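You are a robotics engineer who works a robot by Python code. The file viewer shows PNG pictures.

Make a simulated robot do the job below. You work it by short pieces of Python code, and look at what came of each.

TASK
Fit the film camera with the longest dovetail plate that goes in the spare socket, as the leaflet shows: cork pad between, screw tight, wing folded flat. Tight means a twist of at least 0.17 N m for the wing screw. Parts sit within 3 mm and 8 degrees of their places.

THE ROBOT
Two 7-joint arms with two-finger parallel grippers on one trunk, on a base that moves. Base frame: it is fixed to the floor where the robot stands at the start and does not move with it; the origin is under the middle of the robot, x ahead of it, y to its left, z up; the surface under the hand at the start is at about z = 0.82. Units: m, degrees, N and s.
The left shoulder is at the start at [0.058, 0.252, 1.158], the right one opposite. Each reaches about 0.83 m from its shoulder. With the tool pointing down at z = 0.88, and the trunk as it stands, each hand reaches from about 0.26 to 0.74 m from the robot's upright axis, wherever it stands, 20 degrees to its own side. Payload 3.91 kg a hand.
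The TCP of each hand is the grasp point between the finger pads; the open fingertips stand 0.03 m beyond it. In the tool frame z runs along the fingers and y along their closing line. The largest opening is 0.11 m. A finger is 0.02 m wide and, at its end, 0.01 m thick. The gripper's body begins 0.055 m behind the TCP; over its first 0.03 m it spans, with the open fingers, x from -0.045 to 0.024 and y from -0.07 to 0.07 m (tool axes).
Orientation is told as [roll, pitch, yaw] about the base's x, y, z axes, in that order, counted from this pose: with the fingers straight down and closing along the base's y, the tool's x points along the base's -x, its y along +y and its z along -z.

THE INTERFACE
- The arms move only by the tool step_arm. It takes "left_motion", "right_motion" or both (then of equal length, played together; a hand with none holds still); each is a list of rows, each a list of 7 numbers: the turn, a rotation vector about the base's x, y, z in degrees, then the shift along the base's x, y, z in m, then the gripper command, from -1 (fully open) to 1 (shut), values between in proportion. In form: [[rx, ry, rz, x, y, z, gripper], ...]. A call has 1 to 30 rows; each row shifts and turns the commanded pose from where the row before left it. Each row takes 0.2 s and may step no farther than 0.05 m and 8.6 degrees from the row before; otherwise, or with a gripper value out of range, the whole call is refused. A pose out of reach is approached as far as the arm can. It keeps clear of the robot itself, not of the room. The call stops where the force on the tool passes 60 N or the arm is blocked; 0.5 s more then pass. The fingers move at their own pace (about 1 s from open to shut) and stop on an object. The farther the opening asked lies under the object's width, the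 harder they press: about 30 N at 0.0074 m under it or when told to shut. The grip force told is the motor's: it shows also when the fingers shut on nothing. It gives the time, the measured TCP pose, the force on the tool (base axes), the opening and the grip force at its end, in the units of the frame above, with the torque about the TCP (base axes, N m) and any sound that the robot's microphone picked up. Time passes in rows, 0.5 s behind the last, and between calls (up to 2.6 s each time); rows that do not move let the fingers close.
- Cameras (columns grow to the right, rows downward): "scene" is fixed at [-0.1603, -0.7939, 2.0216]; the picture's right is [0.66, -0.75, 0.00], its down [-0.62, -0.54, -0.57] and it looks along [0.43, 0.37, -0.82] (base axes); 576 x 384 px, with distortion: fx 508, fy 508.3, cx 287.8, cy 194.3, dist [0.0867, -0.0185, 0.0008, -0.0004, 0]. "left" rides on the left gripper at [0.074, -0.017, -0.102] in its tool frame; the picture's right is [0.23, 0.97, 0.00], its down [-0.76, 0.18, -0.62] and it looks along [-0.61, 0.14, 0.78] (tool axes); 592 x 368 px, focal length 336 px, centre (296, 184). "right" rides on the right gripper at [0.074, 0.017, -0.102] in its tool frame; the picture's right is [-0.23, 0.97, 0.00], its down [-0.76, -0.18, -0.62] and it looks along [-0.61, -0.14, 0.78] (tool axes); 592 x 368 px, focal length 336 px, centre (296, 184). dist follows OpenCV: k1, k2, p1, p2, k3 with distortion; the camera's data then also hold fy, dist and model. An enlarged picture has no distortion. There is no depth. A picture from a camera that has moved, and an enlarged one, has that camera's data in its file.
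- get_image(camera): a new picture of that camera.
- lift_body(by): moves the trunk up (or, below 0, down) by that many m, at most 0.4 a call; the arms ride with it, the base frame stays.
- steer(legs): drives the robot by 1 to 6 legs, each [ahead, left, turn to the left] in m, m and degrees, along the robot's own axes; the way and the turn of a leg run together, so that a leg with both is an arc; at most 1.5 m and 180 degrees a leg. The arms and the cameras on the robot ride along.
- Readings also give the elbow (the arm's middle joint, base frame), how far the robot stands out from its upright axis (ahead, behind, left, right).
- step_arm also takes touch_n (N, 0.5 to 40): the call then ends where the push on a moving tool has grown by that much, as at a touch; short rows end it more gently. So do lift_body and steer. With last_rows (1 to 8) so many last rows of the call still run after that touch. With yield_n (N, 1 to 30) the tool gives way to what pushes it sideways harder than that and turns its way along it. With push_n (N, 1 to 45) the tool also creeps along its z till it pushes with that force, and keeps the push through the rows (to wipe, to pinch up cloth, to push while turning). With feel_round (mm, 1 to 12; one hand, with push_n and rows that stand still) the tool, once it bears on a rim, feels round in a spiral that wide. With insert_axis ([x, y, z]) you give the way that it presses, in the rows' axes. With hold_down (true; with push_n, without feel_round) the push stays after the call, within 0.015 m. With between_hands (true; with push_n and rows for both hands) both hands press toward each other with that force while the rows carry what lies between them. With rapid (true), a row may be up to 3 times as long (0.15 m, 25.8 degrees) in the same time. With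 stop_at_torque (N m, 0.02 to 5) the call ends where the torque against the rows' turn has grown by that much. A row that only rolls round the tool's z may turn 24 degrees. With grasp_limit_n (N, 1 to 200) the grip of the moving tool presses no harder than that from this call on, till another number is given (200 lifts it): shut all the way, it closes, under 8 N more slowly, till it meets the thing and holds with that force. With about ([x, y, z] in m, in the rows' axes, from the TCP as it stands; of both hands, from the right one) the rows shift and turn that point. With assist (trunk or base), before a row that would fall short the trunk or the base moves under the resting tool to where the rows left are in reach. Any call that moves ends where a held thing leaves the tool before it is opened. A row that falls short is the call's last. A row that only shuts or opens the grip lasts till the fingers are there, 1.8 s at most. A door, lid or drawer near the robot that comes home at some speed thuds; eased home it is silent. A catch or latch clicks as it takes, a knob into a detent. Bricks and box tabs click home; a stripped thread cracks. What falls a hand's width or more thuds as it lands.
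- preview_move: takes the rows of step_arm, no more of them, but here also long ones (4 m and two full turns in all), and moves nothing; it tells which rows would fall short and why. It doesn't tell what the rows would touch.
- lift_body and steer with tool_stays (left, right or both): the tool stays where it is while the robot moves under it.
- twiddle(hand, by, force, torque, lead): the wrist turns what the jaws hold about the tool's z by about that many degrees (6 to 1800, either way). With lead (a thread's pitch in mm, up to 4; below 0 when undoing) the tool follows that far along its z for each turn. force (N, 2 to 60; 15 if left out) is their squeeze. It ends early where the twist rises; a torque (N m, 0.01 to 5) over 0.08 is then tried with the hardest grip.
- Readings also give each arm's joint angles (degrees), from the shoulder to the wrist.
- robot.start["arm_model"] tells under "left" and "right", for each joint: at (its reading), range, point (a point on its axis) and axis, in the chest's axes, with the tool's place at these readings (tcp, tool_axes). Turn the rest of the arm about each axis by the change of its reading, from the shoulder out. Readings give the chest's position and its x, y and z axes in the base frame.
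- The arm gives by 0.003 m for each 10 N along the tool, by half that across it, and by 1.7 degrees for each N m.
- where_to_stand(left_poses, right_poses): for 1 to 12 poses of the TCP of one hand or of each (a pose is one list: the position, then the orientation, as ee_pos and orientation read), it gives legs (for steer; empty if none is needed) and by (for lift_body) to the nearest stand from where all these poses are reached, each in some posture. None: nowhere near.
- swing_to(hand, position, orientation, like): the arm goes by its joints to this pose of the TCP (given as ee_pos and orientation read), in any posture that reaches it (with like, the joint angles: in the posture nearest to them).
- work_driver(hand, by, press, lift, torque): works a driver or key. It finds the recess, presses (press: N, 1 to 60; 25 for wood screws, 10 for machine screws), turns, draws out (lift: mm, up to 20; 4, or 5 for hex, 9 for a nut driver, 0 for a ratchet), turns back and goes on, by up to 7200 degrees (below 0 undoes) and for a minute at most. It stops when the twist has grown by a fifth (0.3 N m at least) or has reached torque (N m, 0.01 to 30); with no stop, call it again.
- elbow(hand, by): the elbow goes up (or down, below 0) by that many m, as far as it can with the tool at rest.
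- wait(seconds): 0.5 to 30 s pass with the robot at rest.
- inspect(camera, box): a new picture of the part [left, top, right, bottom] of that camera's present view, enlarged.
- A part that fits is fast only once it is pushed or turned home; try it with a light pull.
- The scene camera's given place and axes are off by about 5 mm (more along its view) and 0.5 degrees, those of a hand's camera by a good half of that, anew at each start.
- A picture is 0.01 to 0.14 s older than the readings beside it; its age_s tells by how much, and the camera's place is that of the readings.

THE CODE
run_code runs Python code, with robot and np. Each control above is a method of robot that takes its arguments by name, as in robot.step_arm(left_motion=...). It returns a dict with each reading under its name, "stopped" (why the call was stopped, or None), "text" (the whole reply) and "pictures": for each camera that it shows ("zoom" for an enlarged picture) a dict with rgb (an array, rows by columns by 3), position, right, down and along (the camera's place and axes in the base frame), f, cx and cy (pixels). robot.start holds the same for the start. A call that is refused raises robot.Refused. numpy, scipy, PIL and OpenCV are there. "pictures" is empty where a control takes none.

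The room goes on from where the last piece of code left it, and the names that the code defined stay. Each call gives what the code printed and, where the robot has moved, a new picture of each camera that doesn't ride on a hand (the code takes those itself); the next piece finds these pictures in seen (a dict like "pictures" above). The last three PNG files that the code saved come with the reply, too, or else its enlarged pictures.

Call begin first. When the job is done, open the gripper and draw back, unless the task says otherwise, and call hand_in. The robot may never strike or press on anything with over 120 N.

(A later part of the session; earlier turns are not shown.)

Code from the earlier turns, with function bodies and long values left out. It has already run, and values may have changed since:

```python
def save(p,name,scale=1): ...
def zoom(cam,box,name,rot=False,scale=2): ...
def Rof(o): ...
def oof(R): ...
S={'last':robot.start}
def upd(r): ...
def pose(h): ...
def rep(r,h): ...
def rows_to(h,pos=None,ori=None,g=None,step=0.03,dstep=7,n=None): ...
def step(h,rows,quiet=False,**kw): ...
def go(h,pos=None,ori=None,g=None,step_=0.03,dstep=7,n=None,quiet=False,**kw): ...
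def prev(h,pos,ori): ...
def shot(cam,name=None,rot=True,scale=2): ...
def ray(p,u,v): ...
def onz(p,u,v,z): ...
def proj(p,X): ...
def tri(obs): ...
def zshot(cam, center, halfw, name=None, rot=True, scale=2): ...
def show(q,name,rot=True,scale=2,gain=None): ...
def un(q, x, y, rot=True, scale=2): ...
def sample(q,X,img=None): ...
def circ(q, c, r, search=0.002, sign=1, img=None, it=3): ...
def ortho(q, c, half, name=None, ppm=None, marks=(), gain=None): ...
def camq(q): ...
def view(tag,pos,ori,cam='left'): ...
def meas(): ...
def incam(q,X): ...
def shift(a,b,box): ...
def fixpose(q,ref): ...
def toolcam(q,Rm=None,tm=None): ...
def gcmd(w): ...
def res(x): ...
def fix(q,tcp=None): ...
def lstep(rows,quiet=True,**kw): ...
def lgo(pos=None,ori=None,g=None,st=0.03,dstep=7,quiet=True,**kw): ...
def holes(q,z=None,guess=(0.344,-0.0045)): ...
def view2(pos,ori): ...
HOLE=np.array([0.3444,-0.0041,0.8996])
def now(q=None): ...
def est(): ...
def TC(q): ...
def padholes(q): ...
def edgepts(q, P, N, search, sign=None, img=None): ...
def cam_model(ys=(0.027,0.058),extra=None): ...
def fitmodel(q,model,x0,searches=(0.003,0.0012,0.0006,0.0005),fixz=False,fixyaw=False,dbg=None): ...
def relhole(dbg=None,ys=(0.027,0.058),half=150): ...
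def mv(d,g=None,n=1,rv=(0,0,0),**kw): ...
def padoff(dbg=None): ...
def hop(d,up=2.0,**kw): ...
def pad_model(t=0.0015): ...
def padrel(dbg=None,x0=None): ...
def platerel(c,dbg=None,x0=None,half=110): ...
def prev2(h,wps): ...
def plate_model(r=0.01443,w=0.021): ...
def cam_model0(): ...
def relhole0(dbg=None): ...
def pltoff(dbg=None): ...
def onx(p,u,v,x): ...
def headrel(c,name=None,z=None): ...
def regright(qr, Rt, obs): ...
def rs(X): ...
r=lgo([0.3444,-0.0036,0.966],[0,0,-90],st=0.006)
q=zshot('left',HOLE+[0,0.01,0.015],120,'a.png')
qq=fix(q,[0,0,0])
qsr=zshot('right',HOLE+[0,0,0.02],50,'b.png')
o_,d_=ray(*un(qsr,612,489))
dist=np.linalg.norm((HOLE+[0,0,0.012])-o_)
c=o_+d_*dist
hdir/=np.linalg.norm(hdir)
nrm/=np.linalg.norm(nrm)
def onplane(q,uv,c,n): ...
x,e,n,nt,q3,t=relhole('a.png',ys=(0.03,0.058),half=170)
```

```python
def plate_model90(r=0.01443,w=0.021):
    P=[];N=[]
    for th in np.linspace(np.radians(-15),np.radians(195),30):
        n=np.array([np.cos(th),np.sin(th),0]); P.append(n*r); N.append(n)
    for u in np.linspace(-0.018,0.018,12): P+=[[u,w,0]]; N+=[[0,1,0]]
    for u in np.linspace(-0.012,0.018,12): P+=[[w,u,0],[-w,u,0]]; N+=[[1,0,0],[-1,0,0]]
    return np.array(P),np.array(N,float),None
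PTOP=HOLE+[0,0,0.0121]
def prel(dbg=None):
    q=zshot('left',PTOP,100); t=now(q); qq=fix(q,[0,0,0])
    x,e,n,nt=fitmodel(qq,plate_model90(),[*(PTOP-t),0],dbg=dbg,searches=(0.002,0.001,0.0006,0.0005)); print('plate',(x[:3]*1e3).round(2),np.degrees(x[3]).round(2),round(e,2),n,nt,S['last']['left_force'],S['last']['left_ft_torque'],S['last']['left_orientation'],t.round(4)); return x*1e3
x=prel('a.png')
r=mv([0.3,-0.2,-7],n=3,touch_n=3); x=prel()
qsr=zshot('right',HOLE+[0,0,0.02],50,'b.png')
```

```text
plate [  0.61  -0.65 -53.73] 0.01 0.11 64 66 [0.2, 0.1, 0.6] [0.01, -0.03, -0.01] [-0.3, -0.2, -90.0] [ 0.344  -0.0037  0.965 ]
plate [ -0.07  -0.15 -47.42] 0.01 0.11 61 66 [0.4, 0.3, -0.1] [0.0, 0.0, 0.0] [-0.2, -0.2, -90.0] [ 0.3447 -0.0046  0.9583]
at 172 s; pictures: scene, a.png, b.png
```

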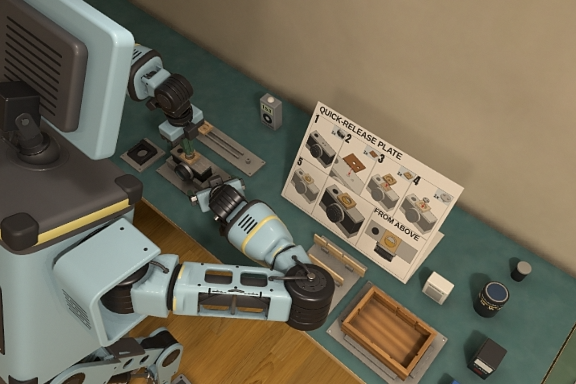

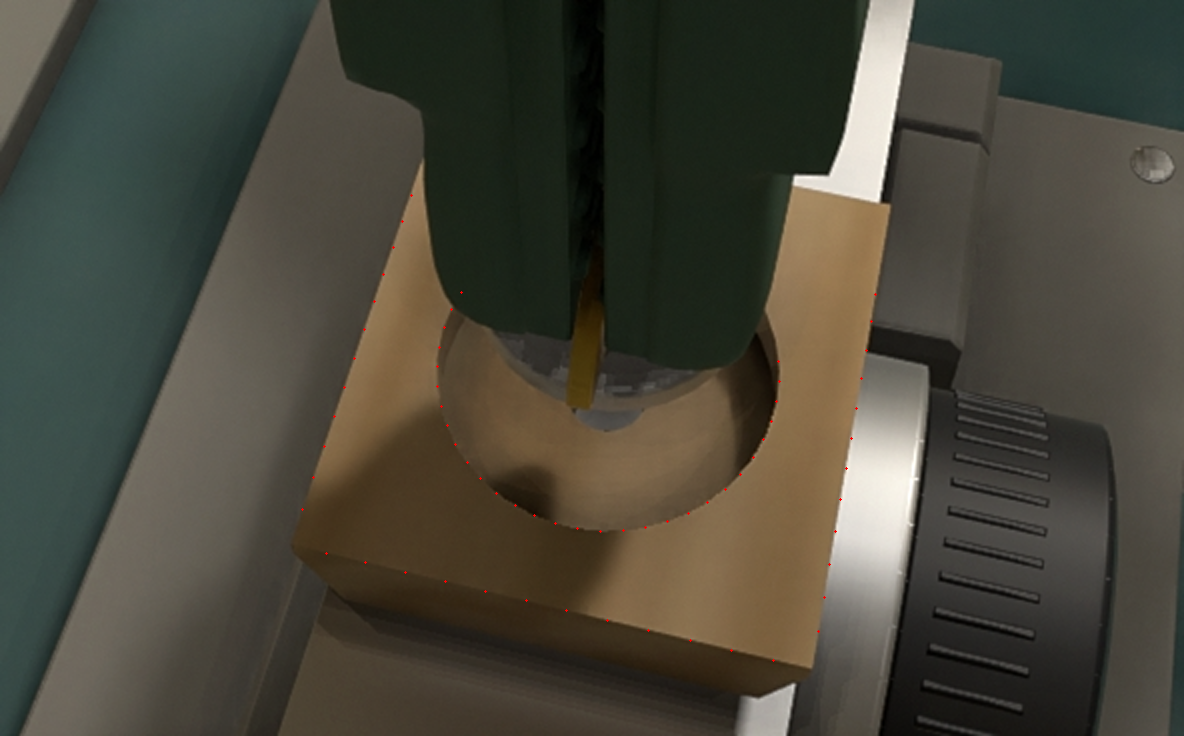

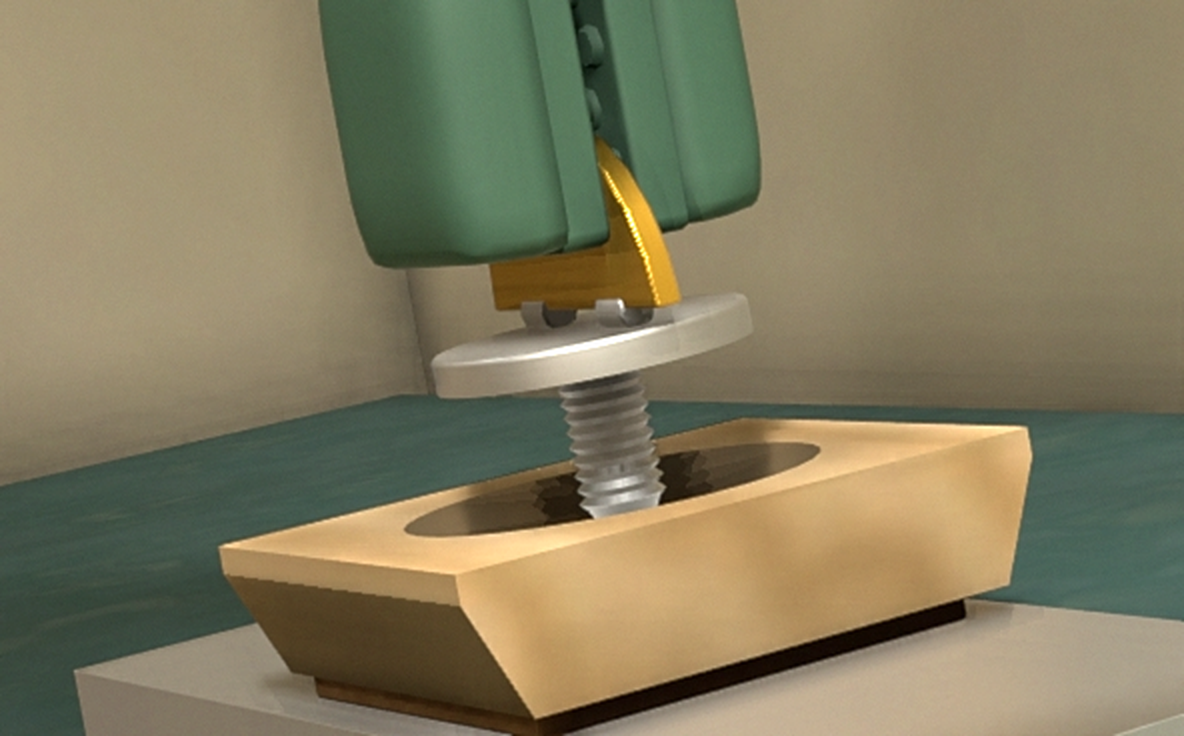

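```python
r=mv([-0.4,0.35,-2.5],n=2,touch_n=2.5); x=prel()
qsr=zshot('right',HOLE+[0,0,0.02],50,'a.png')
```

```text
plate [  0.66  -0.98 -44.84] 0.01 0.14 63 66 [0.1, -0.5, -0.1] [0.0, -0.02, 0.03] [-0.2, -0.2, -90.0] [ 0.3442 -0.0037  0.9554]
at 173 s; pictures: scene, a.png
```

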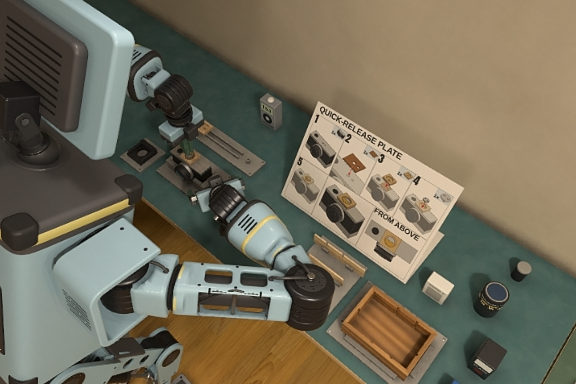

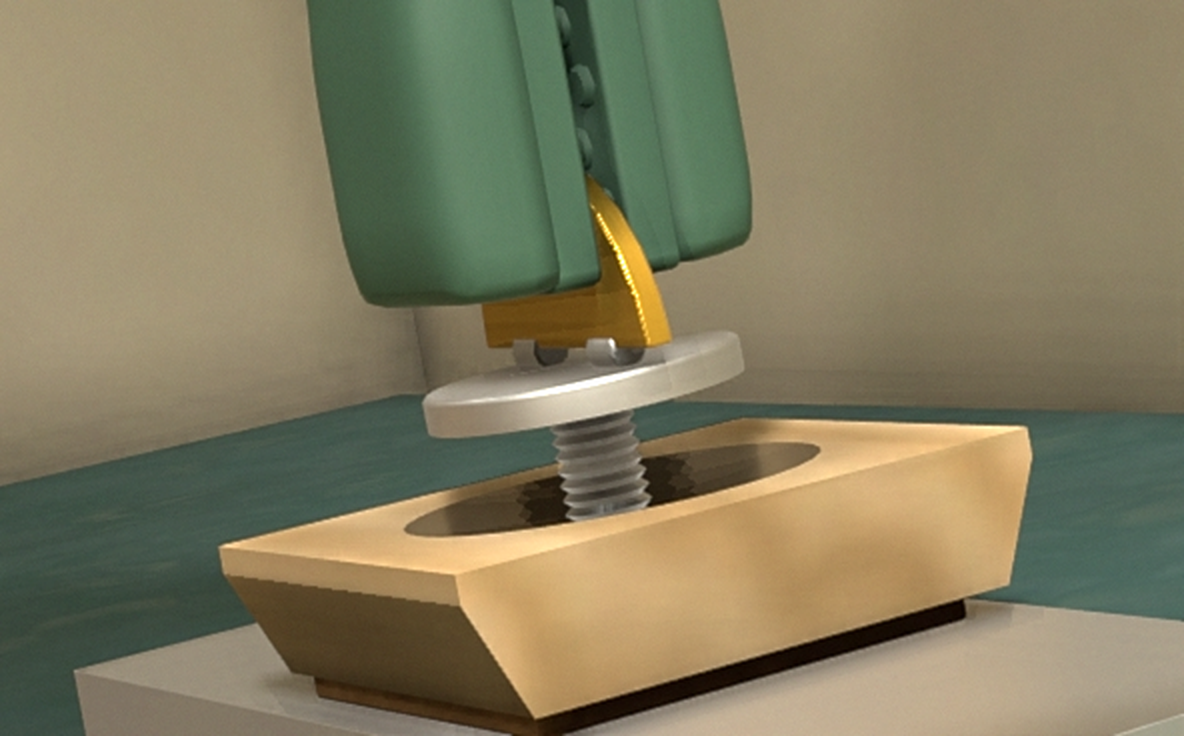

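```python
for i in range(5):
    r=mv([0.0,0.0,-2.2],n=2,touch_n=2.5); x=prel()
    if r['stopped'] or r['left_force'][2]>2: break
qsr=zshot('right',HOLE+[0,0,0.02],50,'a.png')
```

```text
plate [  0.66  -0.99 -42.31] -0.0 0.11 62 66 [-1.2, 0.9, 0.2] [0.02, 0.01, 0.02] [-0.3, -0.2, -90.0] [ 0.3438 -0.0037  0.9533]
plate [-3.000e-02 -2.100e-01 -4.007e+01] 0.13 0.15 61 66 [-0.1, -0.5, -0.5] [0.0, 0.02, 0.04] [-0.3, -0.2, -90.0] [ 0.3444 -0.0041  0.9509]
plate [  0.59  -0.86 -37.8 ] 0.16 0.19 59 66 [0.4, -0.7, 0.1] [-0.01, -0.01, -0.02] [-0.2, -0.2, -90.0] [ 0.3435 -0.0037  0.9491]
left t 175.7 pos [0.3439, -0.0044, 0.9484] ori [-0.2, -0.2, -90.0] F [1.0, 0.4, 0.7] T [-0.04, -0.05, -0.02] open 0.0009 gf 29.7 stopped stopped in row 2 (left hand): the force on the tool changed by as much as was asked; the commanded pose now lies on the row's line, as far along as the tool got
   > left joints allow a turn about the tool's z of: [160.0, -180.0]
   > stopped in row 2 (left hand): the force on the tool changed by as much as was asked; the commanded pose now lies on the row's line, as far along as the tool got
plate [  0.32  -0.65 -36.91] -0.09 0.14 61 66 [1.0, 0.4, 0.7] [-0.04, -0.05, -0.02] [-0.2, -0.2, -90.0] [ 0.344  -0.0045  0.9486]
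at 176 s; pictures: scene, a.png
```

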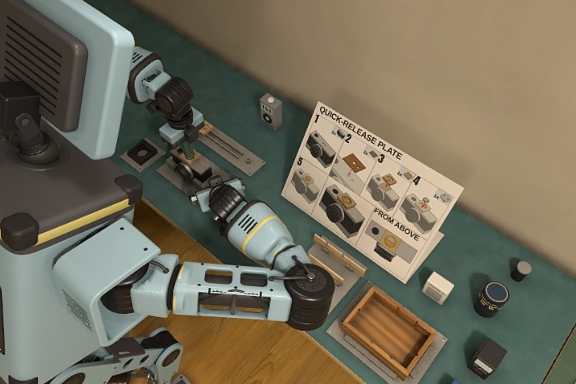

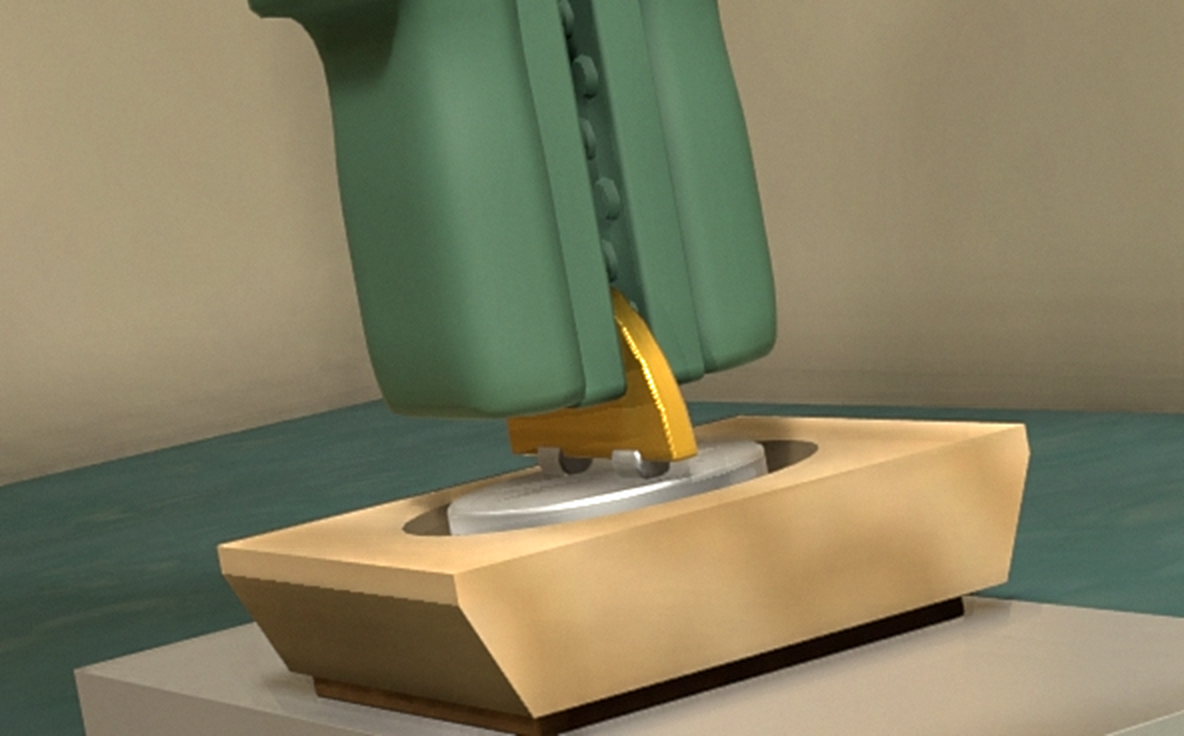

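```python
def side(name=None):
    return robot.inspect(camera='right',box=SBOX)['pictures']['zoom'] if name is None else (lambda q_:(show(q_,name),q_)[1])(robot.inspect(camera='right',box=SBOX)['pictures']['zoom'])
p=shot('right'); u,v=proj(p,HOLE+[0,0,0.016]); SBOX=[int(u-50),int(v-31),int(u+50),int(v+31)]
s0=side()
r=lstep([[0,0,0,0,0,0,1]]*3+[[0,0,-10,0,0,0,1]]*15,quiet=False,push_n=3,about=[0.0001,-0.0005,0])
s1=side('a.png')
```

```text
left t 179.8 pos [0.346, -0.0047, 0.9484] ori [-0.8, 0.0, 119.9] F [1.4, 1.7, 2.3] T [0.01, -0.01, 0.02] open 0.0009 gf 30.0 stopped None
   > left joints allow a turn about the tool's z of: [10.0, -330.0]
at 180 s; pictures: scene, a.png
```

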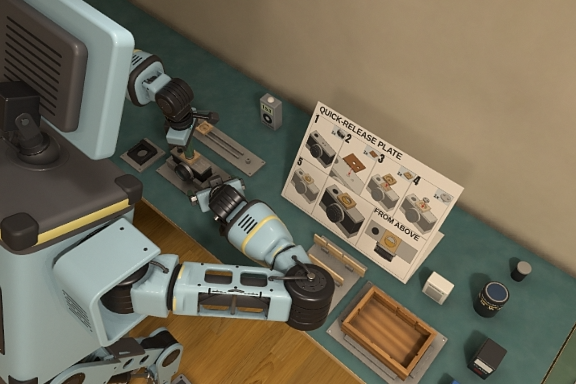

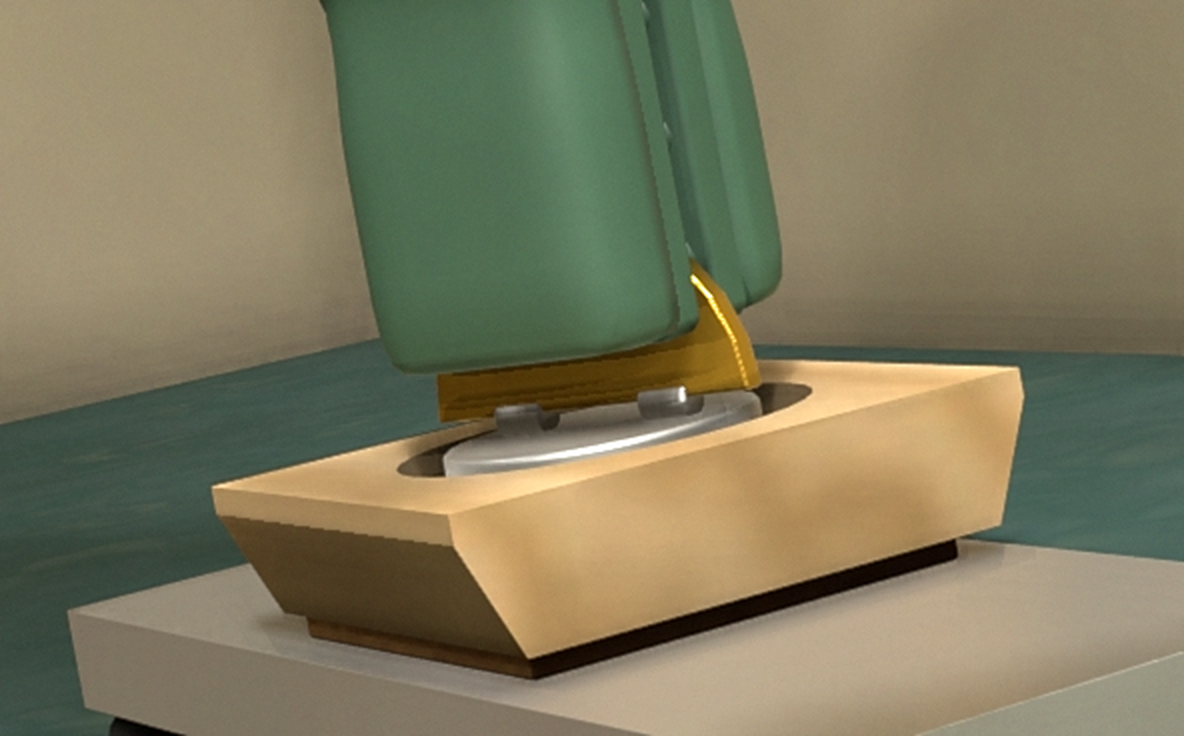

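```python
def plate_modelA(r=0.01443,w=0.021):
    P=[];N=[]
    for th in np.linspace(0,2*np.pi,48,endpoint=False):
        n=np.array([np.cos(th),np.sin(th),0]); P.append(n*r); N.append(n)
    for u in np.linspace(-0.019,0.019,12):
        P+= [[w,u,0],[u,w,0],[u,-w,0],[-w,u,0]]; N+=[[1,0,0],[0,1,0],[0,-1,0],[-1,0,0]]
    return np.array(P),np.array(N,float),None
def prelA(dbg=None):
    q=zshot('left',PTOP,105); t=now(q); qq=fix(q,[0,0,0])
    x,e,n,nt=fitmodel(qq,plate_modelA(),[*(PTOP-t),0],dbg=dbg,searches=(0.002,0.001,0.0006,0.0005)); print('plate',(x[:3]*1e3).round(2),np.degrees(x[3]).round(2),round(e,2),n,nt,S['last']['left_force'],S['last']['left_ft_torque'],S['last']['left_orientation'],t.round(4)); return x*1e3,qq
GO=gcmd(0.044)
r=lstep([[0,0,0,0,0,0,GO]],grasp_limit_n=200); r=lstep([[0,0,0,0,0,0,GO]])
s1=side('b.png')
r=lstep([[0,0,15,0,0,0,GO]]*12); r=lgo(None,[0,0,-60]); rep(r,'left')
x,qq=prelA('a.png')
```

```text
left t 183.9 pos [0.3434, -0.0053, 0.948] ori [-0.4, 0.0, -60.0] F [-0.1, -0.3, 0.6] T [0.02, 0.0, -0.01] open 0.0443 gf 0.0 stopped None
   > left joints allow a turn about the tool's z of: [190.0, -150.0]
plate [ -0.1   -0.18 -35.55] 0.16 0.2 74 96 [-0.1, -0.3, 0.6] [0.02, 0.0, -0.01] [-0.4, 0.0, -60.0] [ 0.3445 -0.0048  0.9477]
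at 184 s; pictures: scene, b.png, a.png
```

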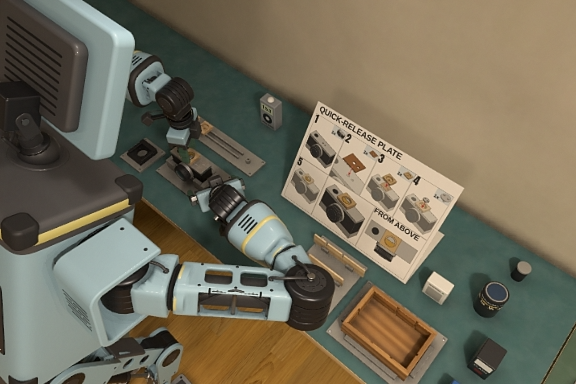

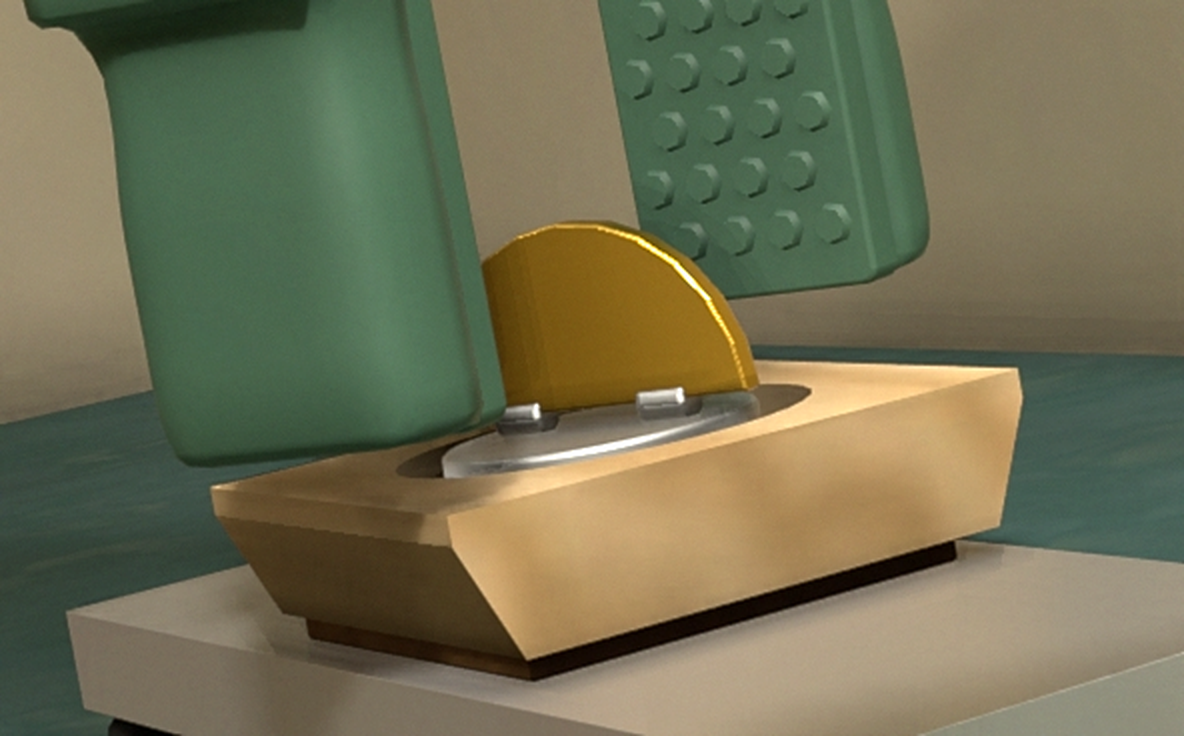

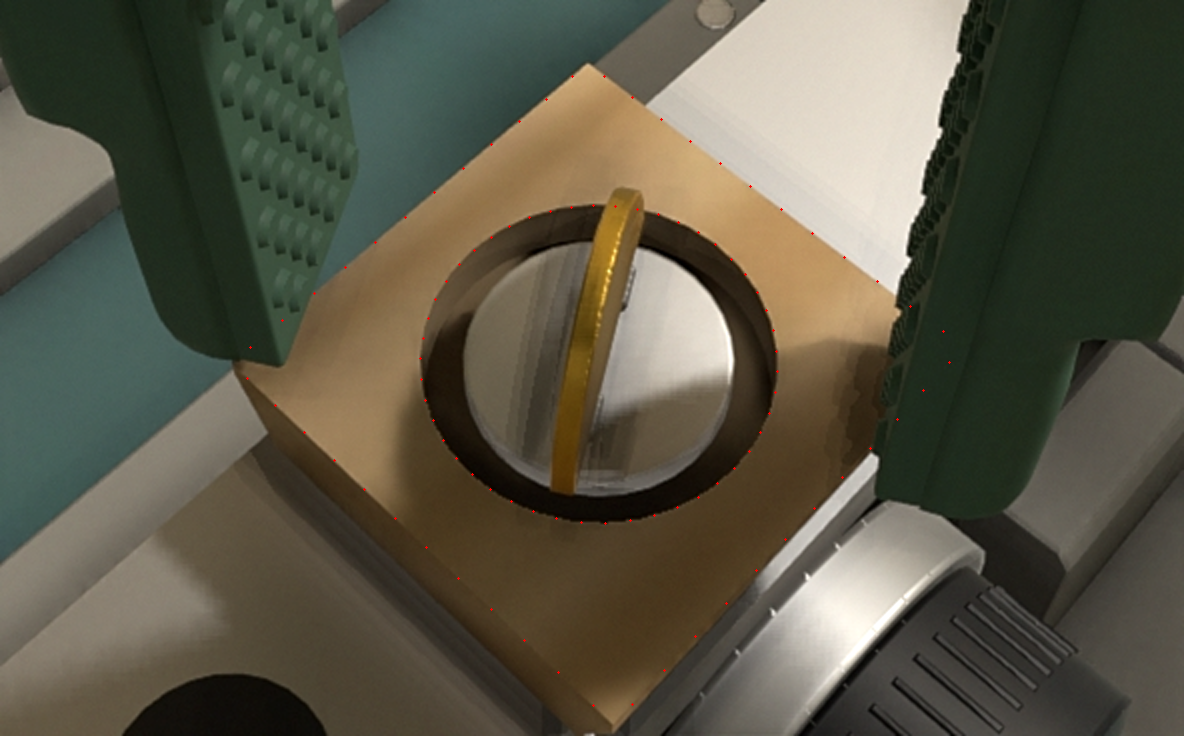

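```python
def stroke(deg=180,per=6,tq=0.1,g=1):
    r=lstep([[0,0,0,0,0,0,gcmd(0.008)]]); r=lstep([[0,0,0,0,0,0,g]]); r=lstep([[0,0,0,0,0,0,g]]*2,quiet=False)
    n=int(round(deg/per)); rows=[[0,0,-per,0,0,-0.00127*per/360,g]]*n
    while rows:
        r=lstep(rows[:30],quiet=False,stop_at_torque=tq); rows=rows[30:]
        if r['stopped']: break
    return r
def regrip(back=180,yaw=-60):
    r=lstep([[0,0,0,0,0,0,GO]]); r=lstep([[0,0,0,0,0,0,GO]])
    n=int(np.ceil(back/15)); r=lstep([[0,0,back/n,0,0,0,GO]]*n); r=lgo(None,[0,0,yaw])
    x,qq=prelA()
    for i in range(2):
        dz=max(0,x[2]+32.3)
        if np.hypot(x[0],x[1])>0.55 or dz>0.4:
            mv([x[0]*0.7,x[1]*0.7,dz]); x,qq=prelA()
    return x,qq
r=stroke(); s1=side('a.png')
if not r['stopped']:
    x,qq=regrip(); r=stroke(); s2=side('b.png')
```

```text
left t 185.8 pos [0.3434, -0.0054, 0.948] ori [0.1, 0.1, -59.9] F [0.0, -0.4, -0.1] T [0.03, -0.03, -0.03] open 0.0006 gf 30.5 stopped None
   > left joints allow a turn about the tool's z of: [190.0, -150.0]
left t 192.2 pos [0.3441, -0.0042, 0.9462] ori [-0.2, -0.2, 119.9] F [0.2, -0.8, -0.7] T [0.01, -0.03, -0.01] open 0.0006 gf 30.0 stopped None
   > left joints allow a turn about the tool's z of: [10.0, -330.0]
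plate [  0.2   -0.22 -35.19] 0.17 0.17 75 96 [0.1, 0.1, 0.6] [0.0, -0.01, 0.01] [0.0, -0.2, -60.3] [ 0.3446 -0.0037  0.9461]
left t 198.4 pos [0.344, -0.0043, 0.9465] ori [-0.1, -0.1, -60.4] F [-0.5, -0.2, 0.4] T [-0.02, 0.05, 0.01] open 0.0009 gf 29.7 stopped None
   > left joints allow a turn about the tool's z of: [190.0, -150.0]
left t 205.3 pos [0.3443, -0.0042, 0.9459] ori [0.1, -0.1, 120.2] F [-0.5, 0.2, -1.0] T [-0.02, -0.05, 0.0] open 0.0009 gf 30.1 stopped None
   > left joints allow a turn about the tool's z of: [10.0, -330.0]
at 205 s; pictures: scene, a.png, b.png
```

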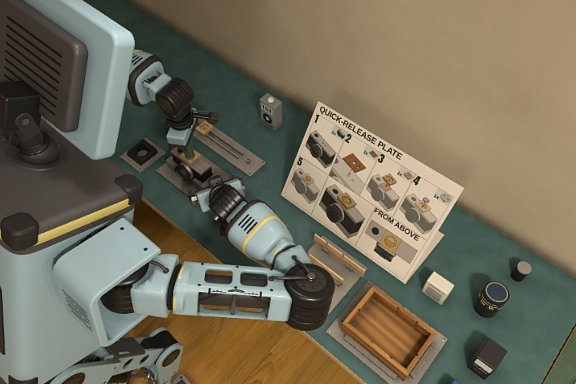

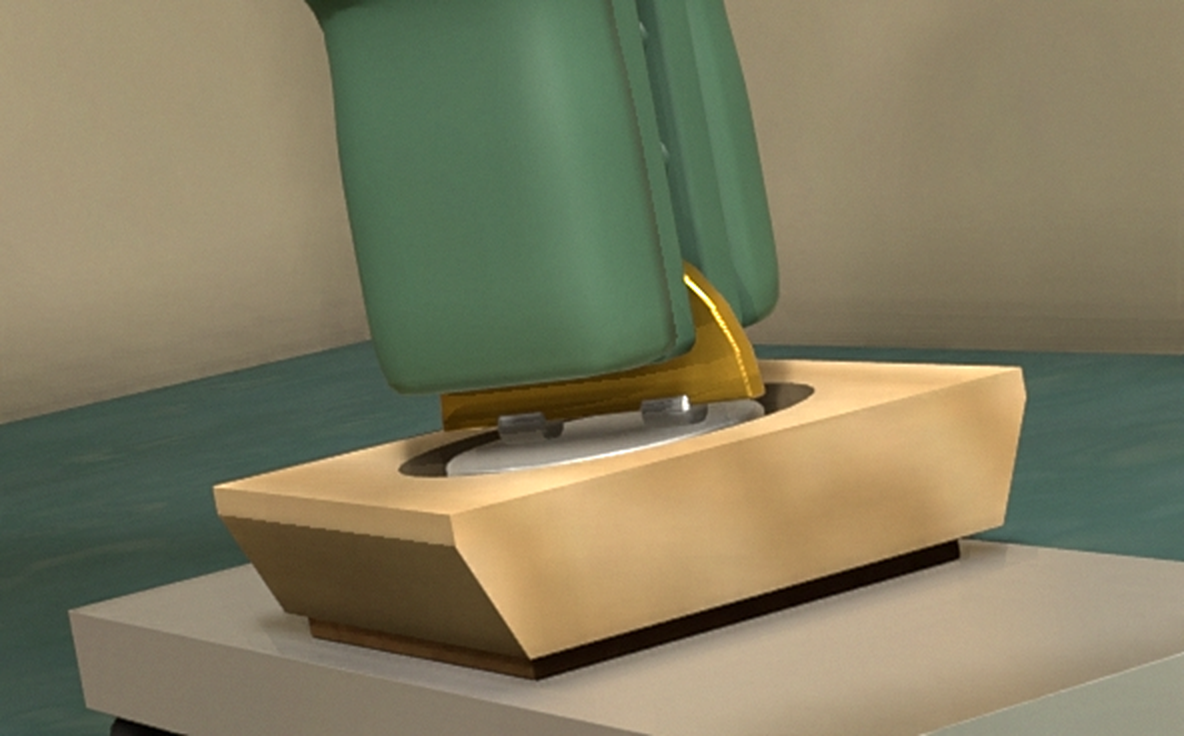

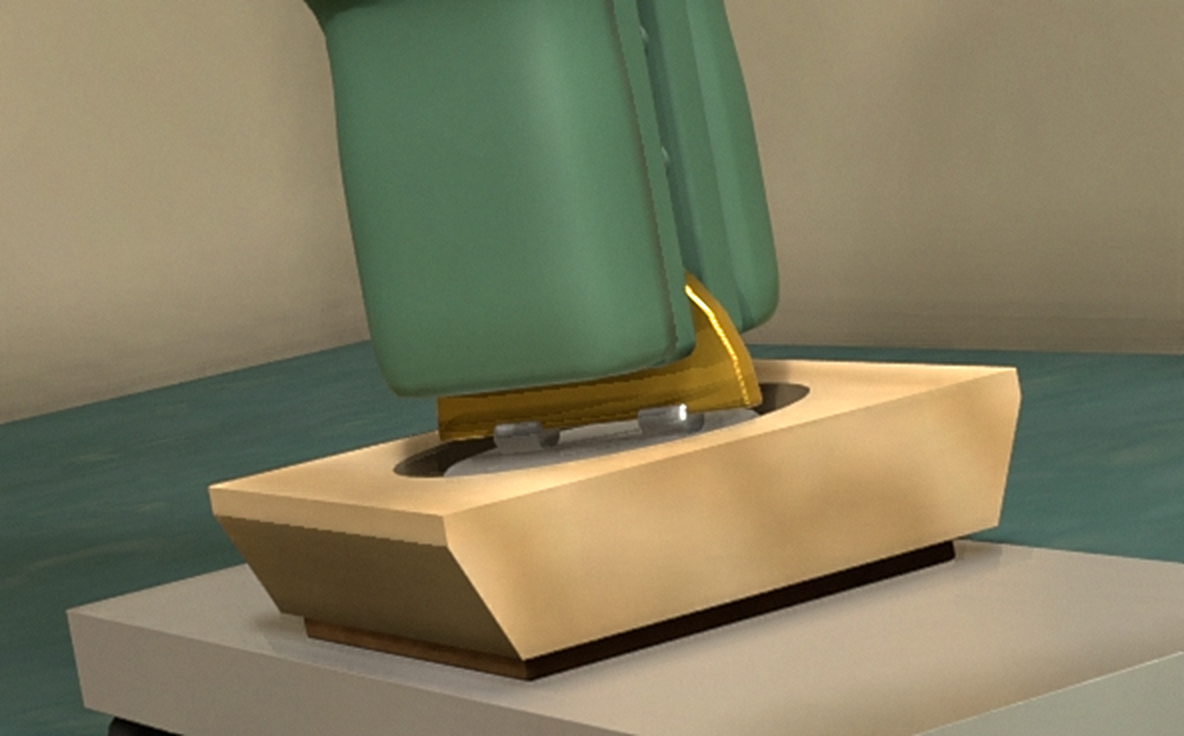

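```python
for k in range(2):
    x,qq=regrip(); r=stroke(per=3,tq=0.1); s2=side('ab'[k]+'.png')
    if r['stopped']: break
```

```text
plate [ -0.22   0.05 -34.94] -0.07 0.15 78 96 [-0.2, -0.7, -1.1] [-0.01, 0.01, 0.0] [0.1, 0.0, -60.2] [ 0.3447 -0.0046  0.9467]
left t 212.1 pos [0.3444, -0.0043, 0.9463] ori [0.1, 0.0, -60.2] F [-0.4, 0.2, 0.8] T [0.0, -0.04, -0.03] open 0.0006 gf 29.8 stopped None
   > left joints allow a turn about the tool's z of: [190.0, -150.0]
left t 218.5 pos [0.344, -0.0045, 0.9459] ori [0.1, 0.0, -150.3] F [0.3, 0.1, 0.3] T [-0.02, -0.01, 0.01] open 0.0006 gf 29.9 stopped None
   > left joints allow a turn about the tool's z of: [100.0, -240.0]
left t 225.3 pos [0.344, -0.0041, 0.9457] ori [0.0, 0.0, 119.9] F [0.0, -0.4, -0.8] T [-0.03, -0.01, 0.02] open 0.0006 gf 29.4 stopped None
   > left joints allow a turn about the tool's z of: [10.0, -330.0]
plate [  0.9    0.05 -35.2 ] 0.17 0.16 74 96 [0.4, 0.0, -0.8] [0.02, 0.0, -0.03] [0.0, -0.1, -60.1] [ 0.3439 -0.0037  0.947 ]
plate [ -0.     0.5  -35.21] -0.01 0.18 74 96 [1.0, 0.4, 0.2] [-0.01, -0.02, -0.01] [-0.3, -0.1, -60.1] [ 0.3452 -0.0043  0.9459]
left t 232.5 pos [0.3452, -0.0037, 0.9462] ori [-0.3, -0.1, -60.1] F [0.2, -0.7, 0.3] T [0.03, -0.01, -0.02] open 0.0008 gf 29.8 stopped None
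   > left joints allow a turn about the tool's z of: [190.0, -150.0]
left t 238.9 pos [0.3448, -0.0033, 0.946] ori [-0.3, -0.1, -150.1] F [-0.7, -0.4, -0.3] T [-0.02, -0.06, 0.04] open 0.0009 gf 29.6 stopped None
   > left joints allow a turn about the tool's z of: [100.0, -240.0]
left t 245.3 pos [0.3452, -0.0033, 0.9458] ori [0.1, -0.1, 119.8] F [-1.5, 0.9, -1.0] T [-0.02, 0.09, 0.0] open 0.0009 gf 29.9 stopped None
   > left joints allow a turn about the tool's z of: [10.0, -330.0]
at 245 s; pictures: scene, a.png, b.png
```

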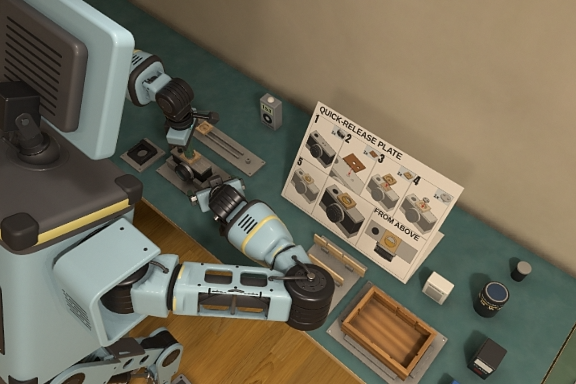

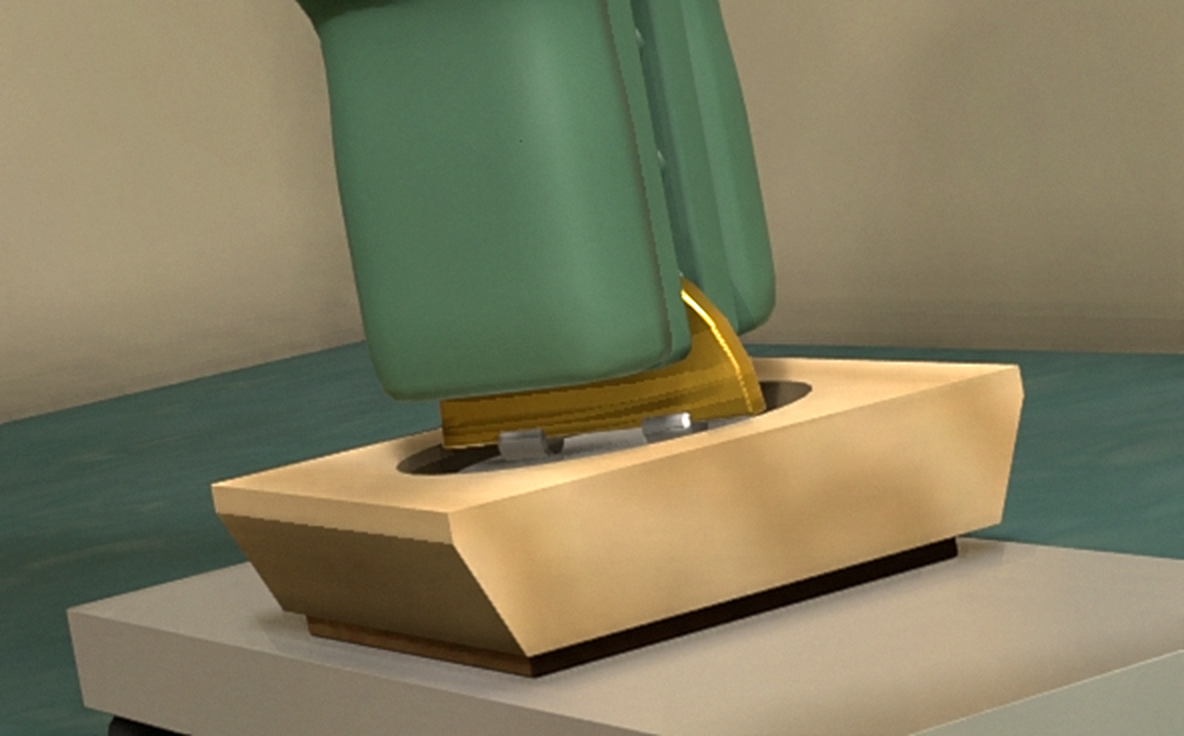

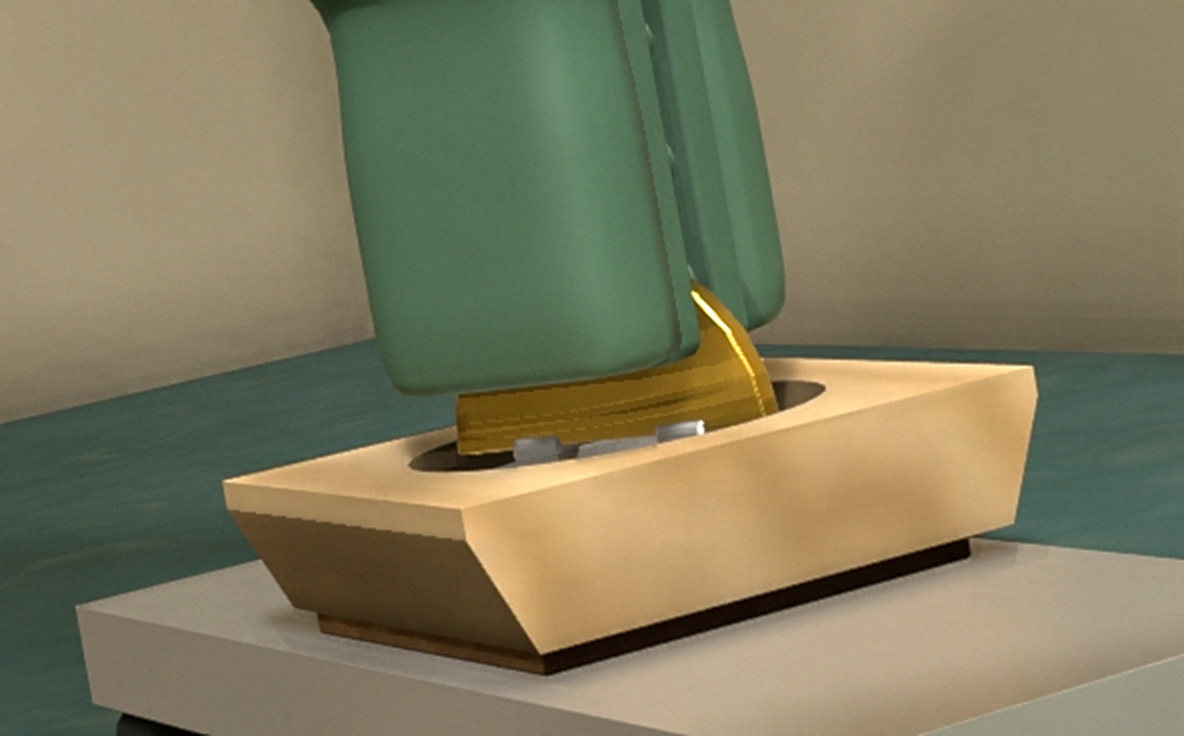

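```python
def regrip(back=180,yaw=-60,zt=-33.0):
    r=lstep([[0,0,0,0,0,0,GO]]); r=lstep([[0,0,0,0,0,0,GO]])
    n=int(np.ceil(back/15)); r=lstep([[0,0,back/n,0,0,0,GO]]*n); r=lgo(None,[0,0,yaw])
    x,qq=prelA()
    for i in range(4):
        dz=x[2]-zt
        if np.hypot(x[0],x[1])>0.55 or abs(dz)>0.6:
            mv([x[0]*0.6,x[1]*0.6,dz*0.85]); x,qq=prelA()
    return x,qq
x,qq=regrip(); r=stroke(per=2,tq=0.1); s2=side('a.png')
```

```text
plate [  0.2   -0.33 -35.33] 0.25 0.19 79 96 [-0.1, -0.4, 0.2] [0.01, 0.01, -0.02] [0.0, -0.1, -60.2] [ 0.345  -0.0049  0.9471]
plate [ -0.39   0.19 -32.88] 0.08 0.16 78 96 [-0.3, 0.0, -0.3] [0.01, 0.03, 0.02] [0.0, -0.1, -60.3] [ 0.346  -0.0049  0.9447]
left t 251.9 pos [0.3461, -0.0049, 0.9448] ori [-0.2, 0.4, -60.3] F [0.4, -0.6, 0.4] T [0.03, 0.0, -0.02] open 0.0011 gf 30.0 stopped None
   > left joints allow a turn about the tool's z of: [190.0, -150.0]
left t 258.3 pos [0.3455, -0.0047, 0.9446] ori [-0.3, 0.4, -120.2] F [-0.5, 0.7, 0.0] T [0.06, -0.03, 0.02] open 0.0011 gf 30.0 stopped None
   > left joints allow a turn about the tool's z of: [130.0, -210.0]
left t 264.7 pos [0.3458, -0.0045, 0.9445] ori [-0.2, -0.1, 179.9] F [-1.6, -0.5, -0.7] T [-0.01, 0.2, 0.03] open 0.0011 gf 30.4 stopped None
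   > left joints allow a turn about the tool's z of: [70.0, -270.0]
left t 271.5 pos [0.3456, -0.0044, 0.9443] ori [0.0, 0.3, 120.0] F [-1.3, 1.4, -2.1] T [0.08, 0.09, 0.01] open 0.0011 gf 29.6 stopped None
   > left joints allow a turn about the tool's z of: [10.0, -330.0]
at 271 s; pictures: scene, a.png
```

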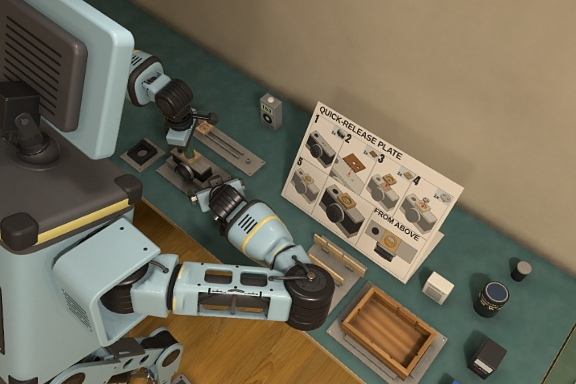

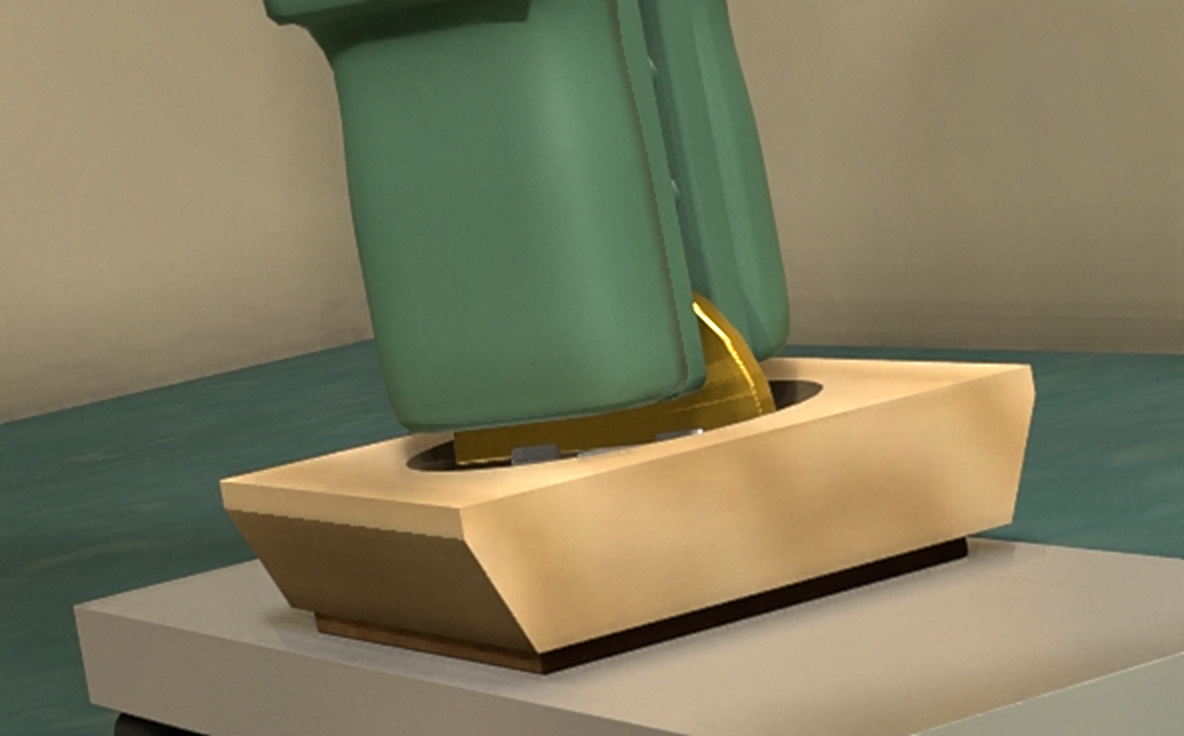

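```python
x,qq=regrip(zt=-32.6); r=stroke(per=2,tq=0.1); s2=side('a.png')
```

```text
plate [ -0.19  -0.46 -32.66] 0.21 0.18 78 96 [0.4, -0.2, 0.8] [0.01, -0.02, -0.03] [-0.4, 0.1, -60.0] [ 0.3451 -0.0053  0.9439]
left t 278.5 pos [0.3457, -0.0046, 0.9448] ori [-0.2, 0.1, -60.2] F [-1.3, 0.2, -0.6] T [0.06, -0.08, 0.01] open 0.0009 gf 29.5 stopped None
   > left joints allow a turn about the tool's z of: [190.0, -150.0]
left t 285.4 pos [0.3446, -0.0044, 0.9453] ori [-0.4, -0.2, -119.5] F [-0.4, -0.2, -1.0] T [-0.02, 0.0, 0.01] open 0.0008 gf 30.4 stopped None
   > left joints allow a turn about the tool's z of: [130.0, -210.0]
left t 291.9 pos [0.3445, -0.0043, 0.9455] ori [-0.2, 0.1, 180.0] F [-0.7, -0.3, -1.9] T [0.01, 0.08, 0.04] open 0.0008 gf 30.2 stopped None
   > left joints allow a turn about the tool's z of: [70.0, -270.0]
left t 298.2 pos [0.345, -0.0043, 0.9458] ori [0.1, -0.1, 120.0] F [-0.8, -1.2, -1.9] T [-0.03, 0.08, 0.06] open 0.0009 gf 30.1 stopped None
   > left joints allow a turn about the tool's z of: [10.0, -330.0]
at 298 s; pictures: scene, a.png
```

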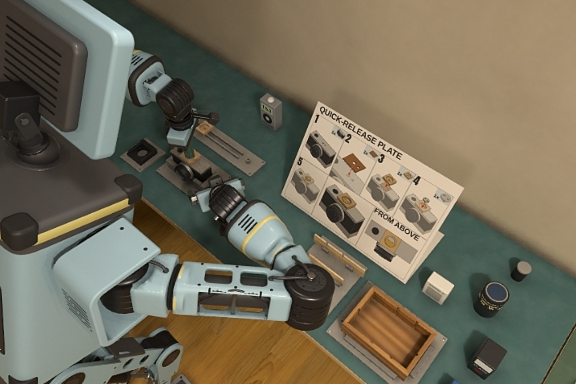

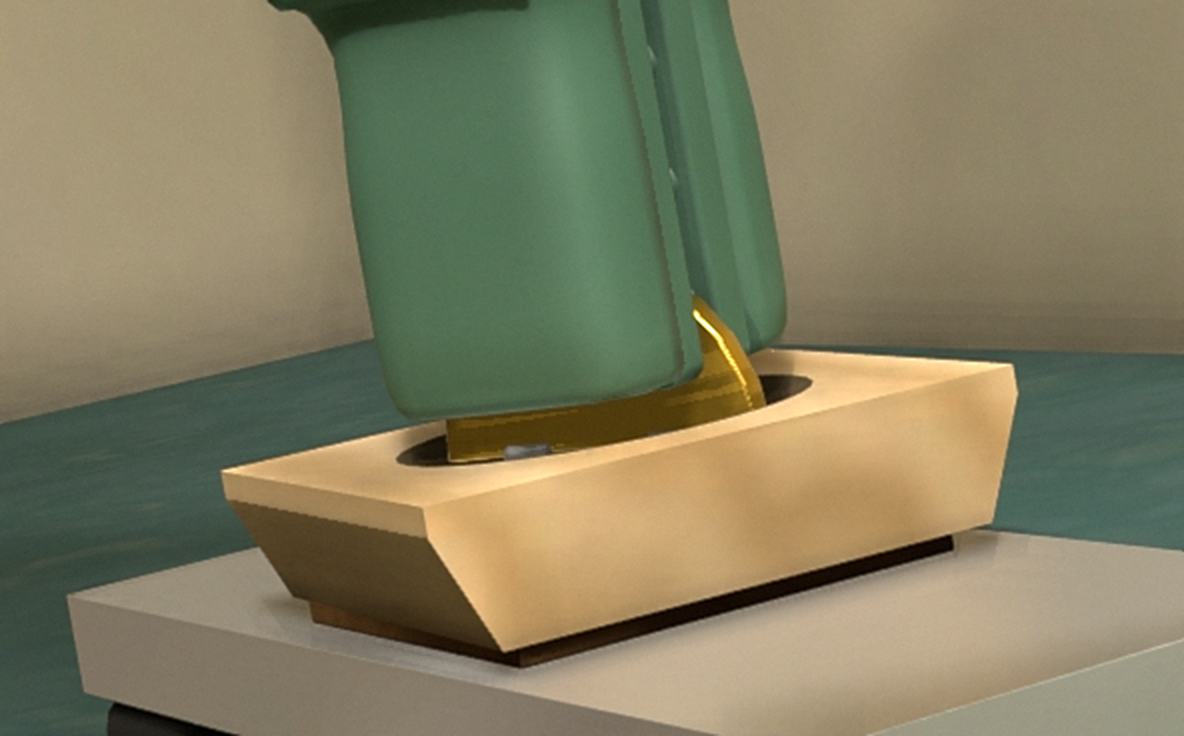

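```python
x,qq=regrip(zt=-32.6); s2=side('b.png'); x,qq=prelA('a.png')
xx,e,n,nt,q3,t=relhole(ys=(0.03,0.058),half=170); print('camera',(xx[:3]*1e3).round(2),np.degrees(xx[3]).round(2),n,nt)
```

```text
plate [-9.400e-01 -2.000e-02 -3.362e+01] -3.01 0.17 76 96 [-0.5, 0.0, -0.5] [-0.03, -0.01, 0.06] [0.1, 0.3, -59.9] [ 0.3455 -0.0042  0.9452]
plate [  0.71   0.05 -32.63] -3.19 0.2 77 96 [-0.4, 0.8, -0.6] [0.01, 0.0, -0.04] [0.0, 0.3, -60.0] [ 0.3438 -0.0044  0.9432]
plate [-9.200e-01  2.000e-02 -3.267e+01] -3.1 0.18 77 96 [-0.4, 0.3, -0.3] [-0.02, -0.04, -0.01] [0.0, 0.2, -59.9] [ 0.3455 -0.0038  0.9438]
plate [  0.38   0.   -32.72] -3.09 0.2 76 96 [0.7, 0.5, -0.3] [-0.05, 0.01, -0.02] [0.1, 0.2, -59.9] [ 0.3454 -0.005   0.944 ]
plate [ 3.700e-01  1.000e-02 -3.272e+01] -3.08 0.21 75 96 [0.7, 0.5, -0.3] [-0.05, 0.01, -0.02] [0.1, 0.2, -59.9] [ 0.3454 -0.005   0.944 ]
camera [  0.36   0.06 -45.09] -0.06 71 80
at 305 s; pictures: scene, b.png, a.png
```

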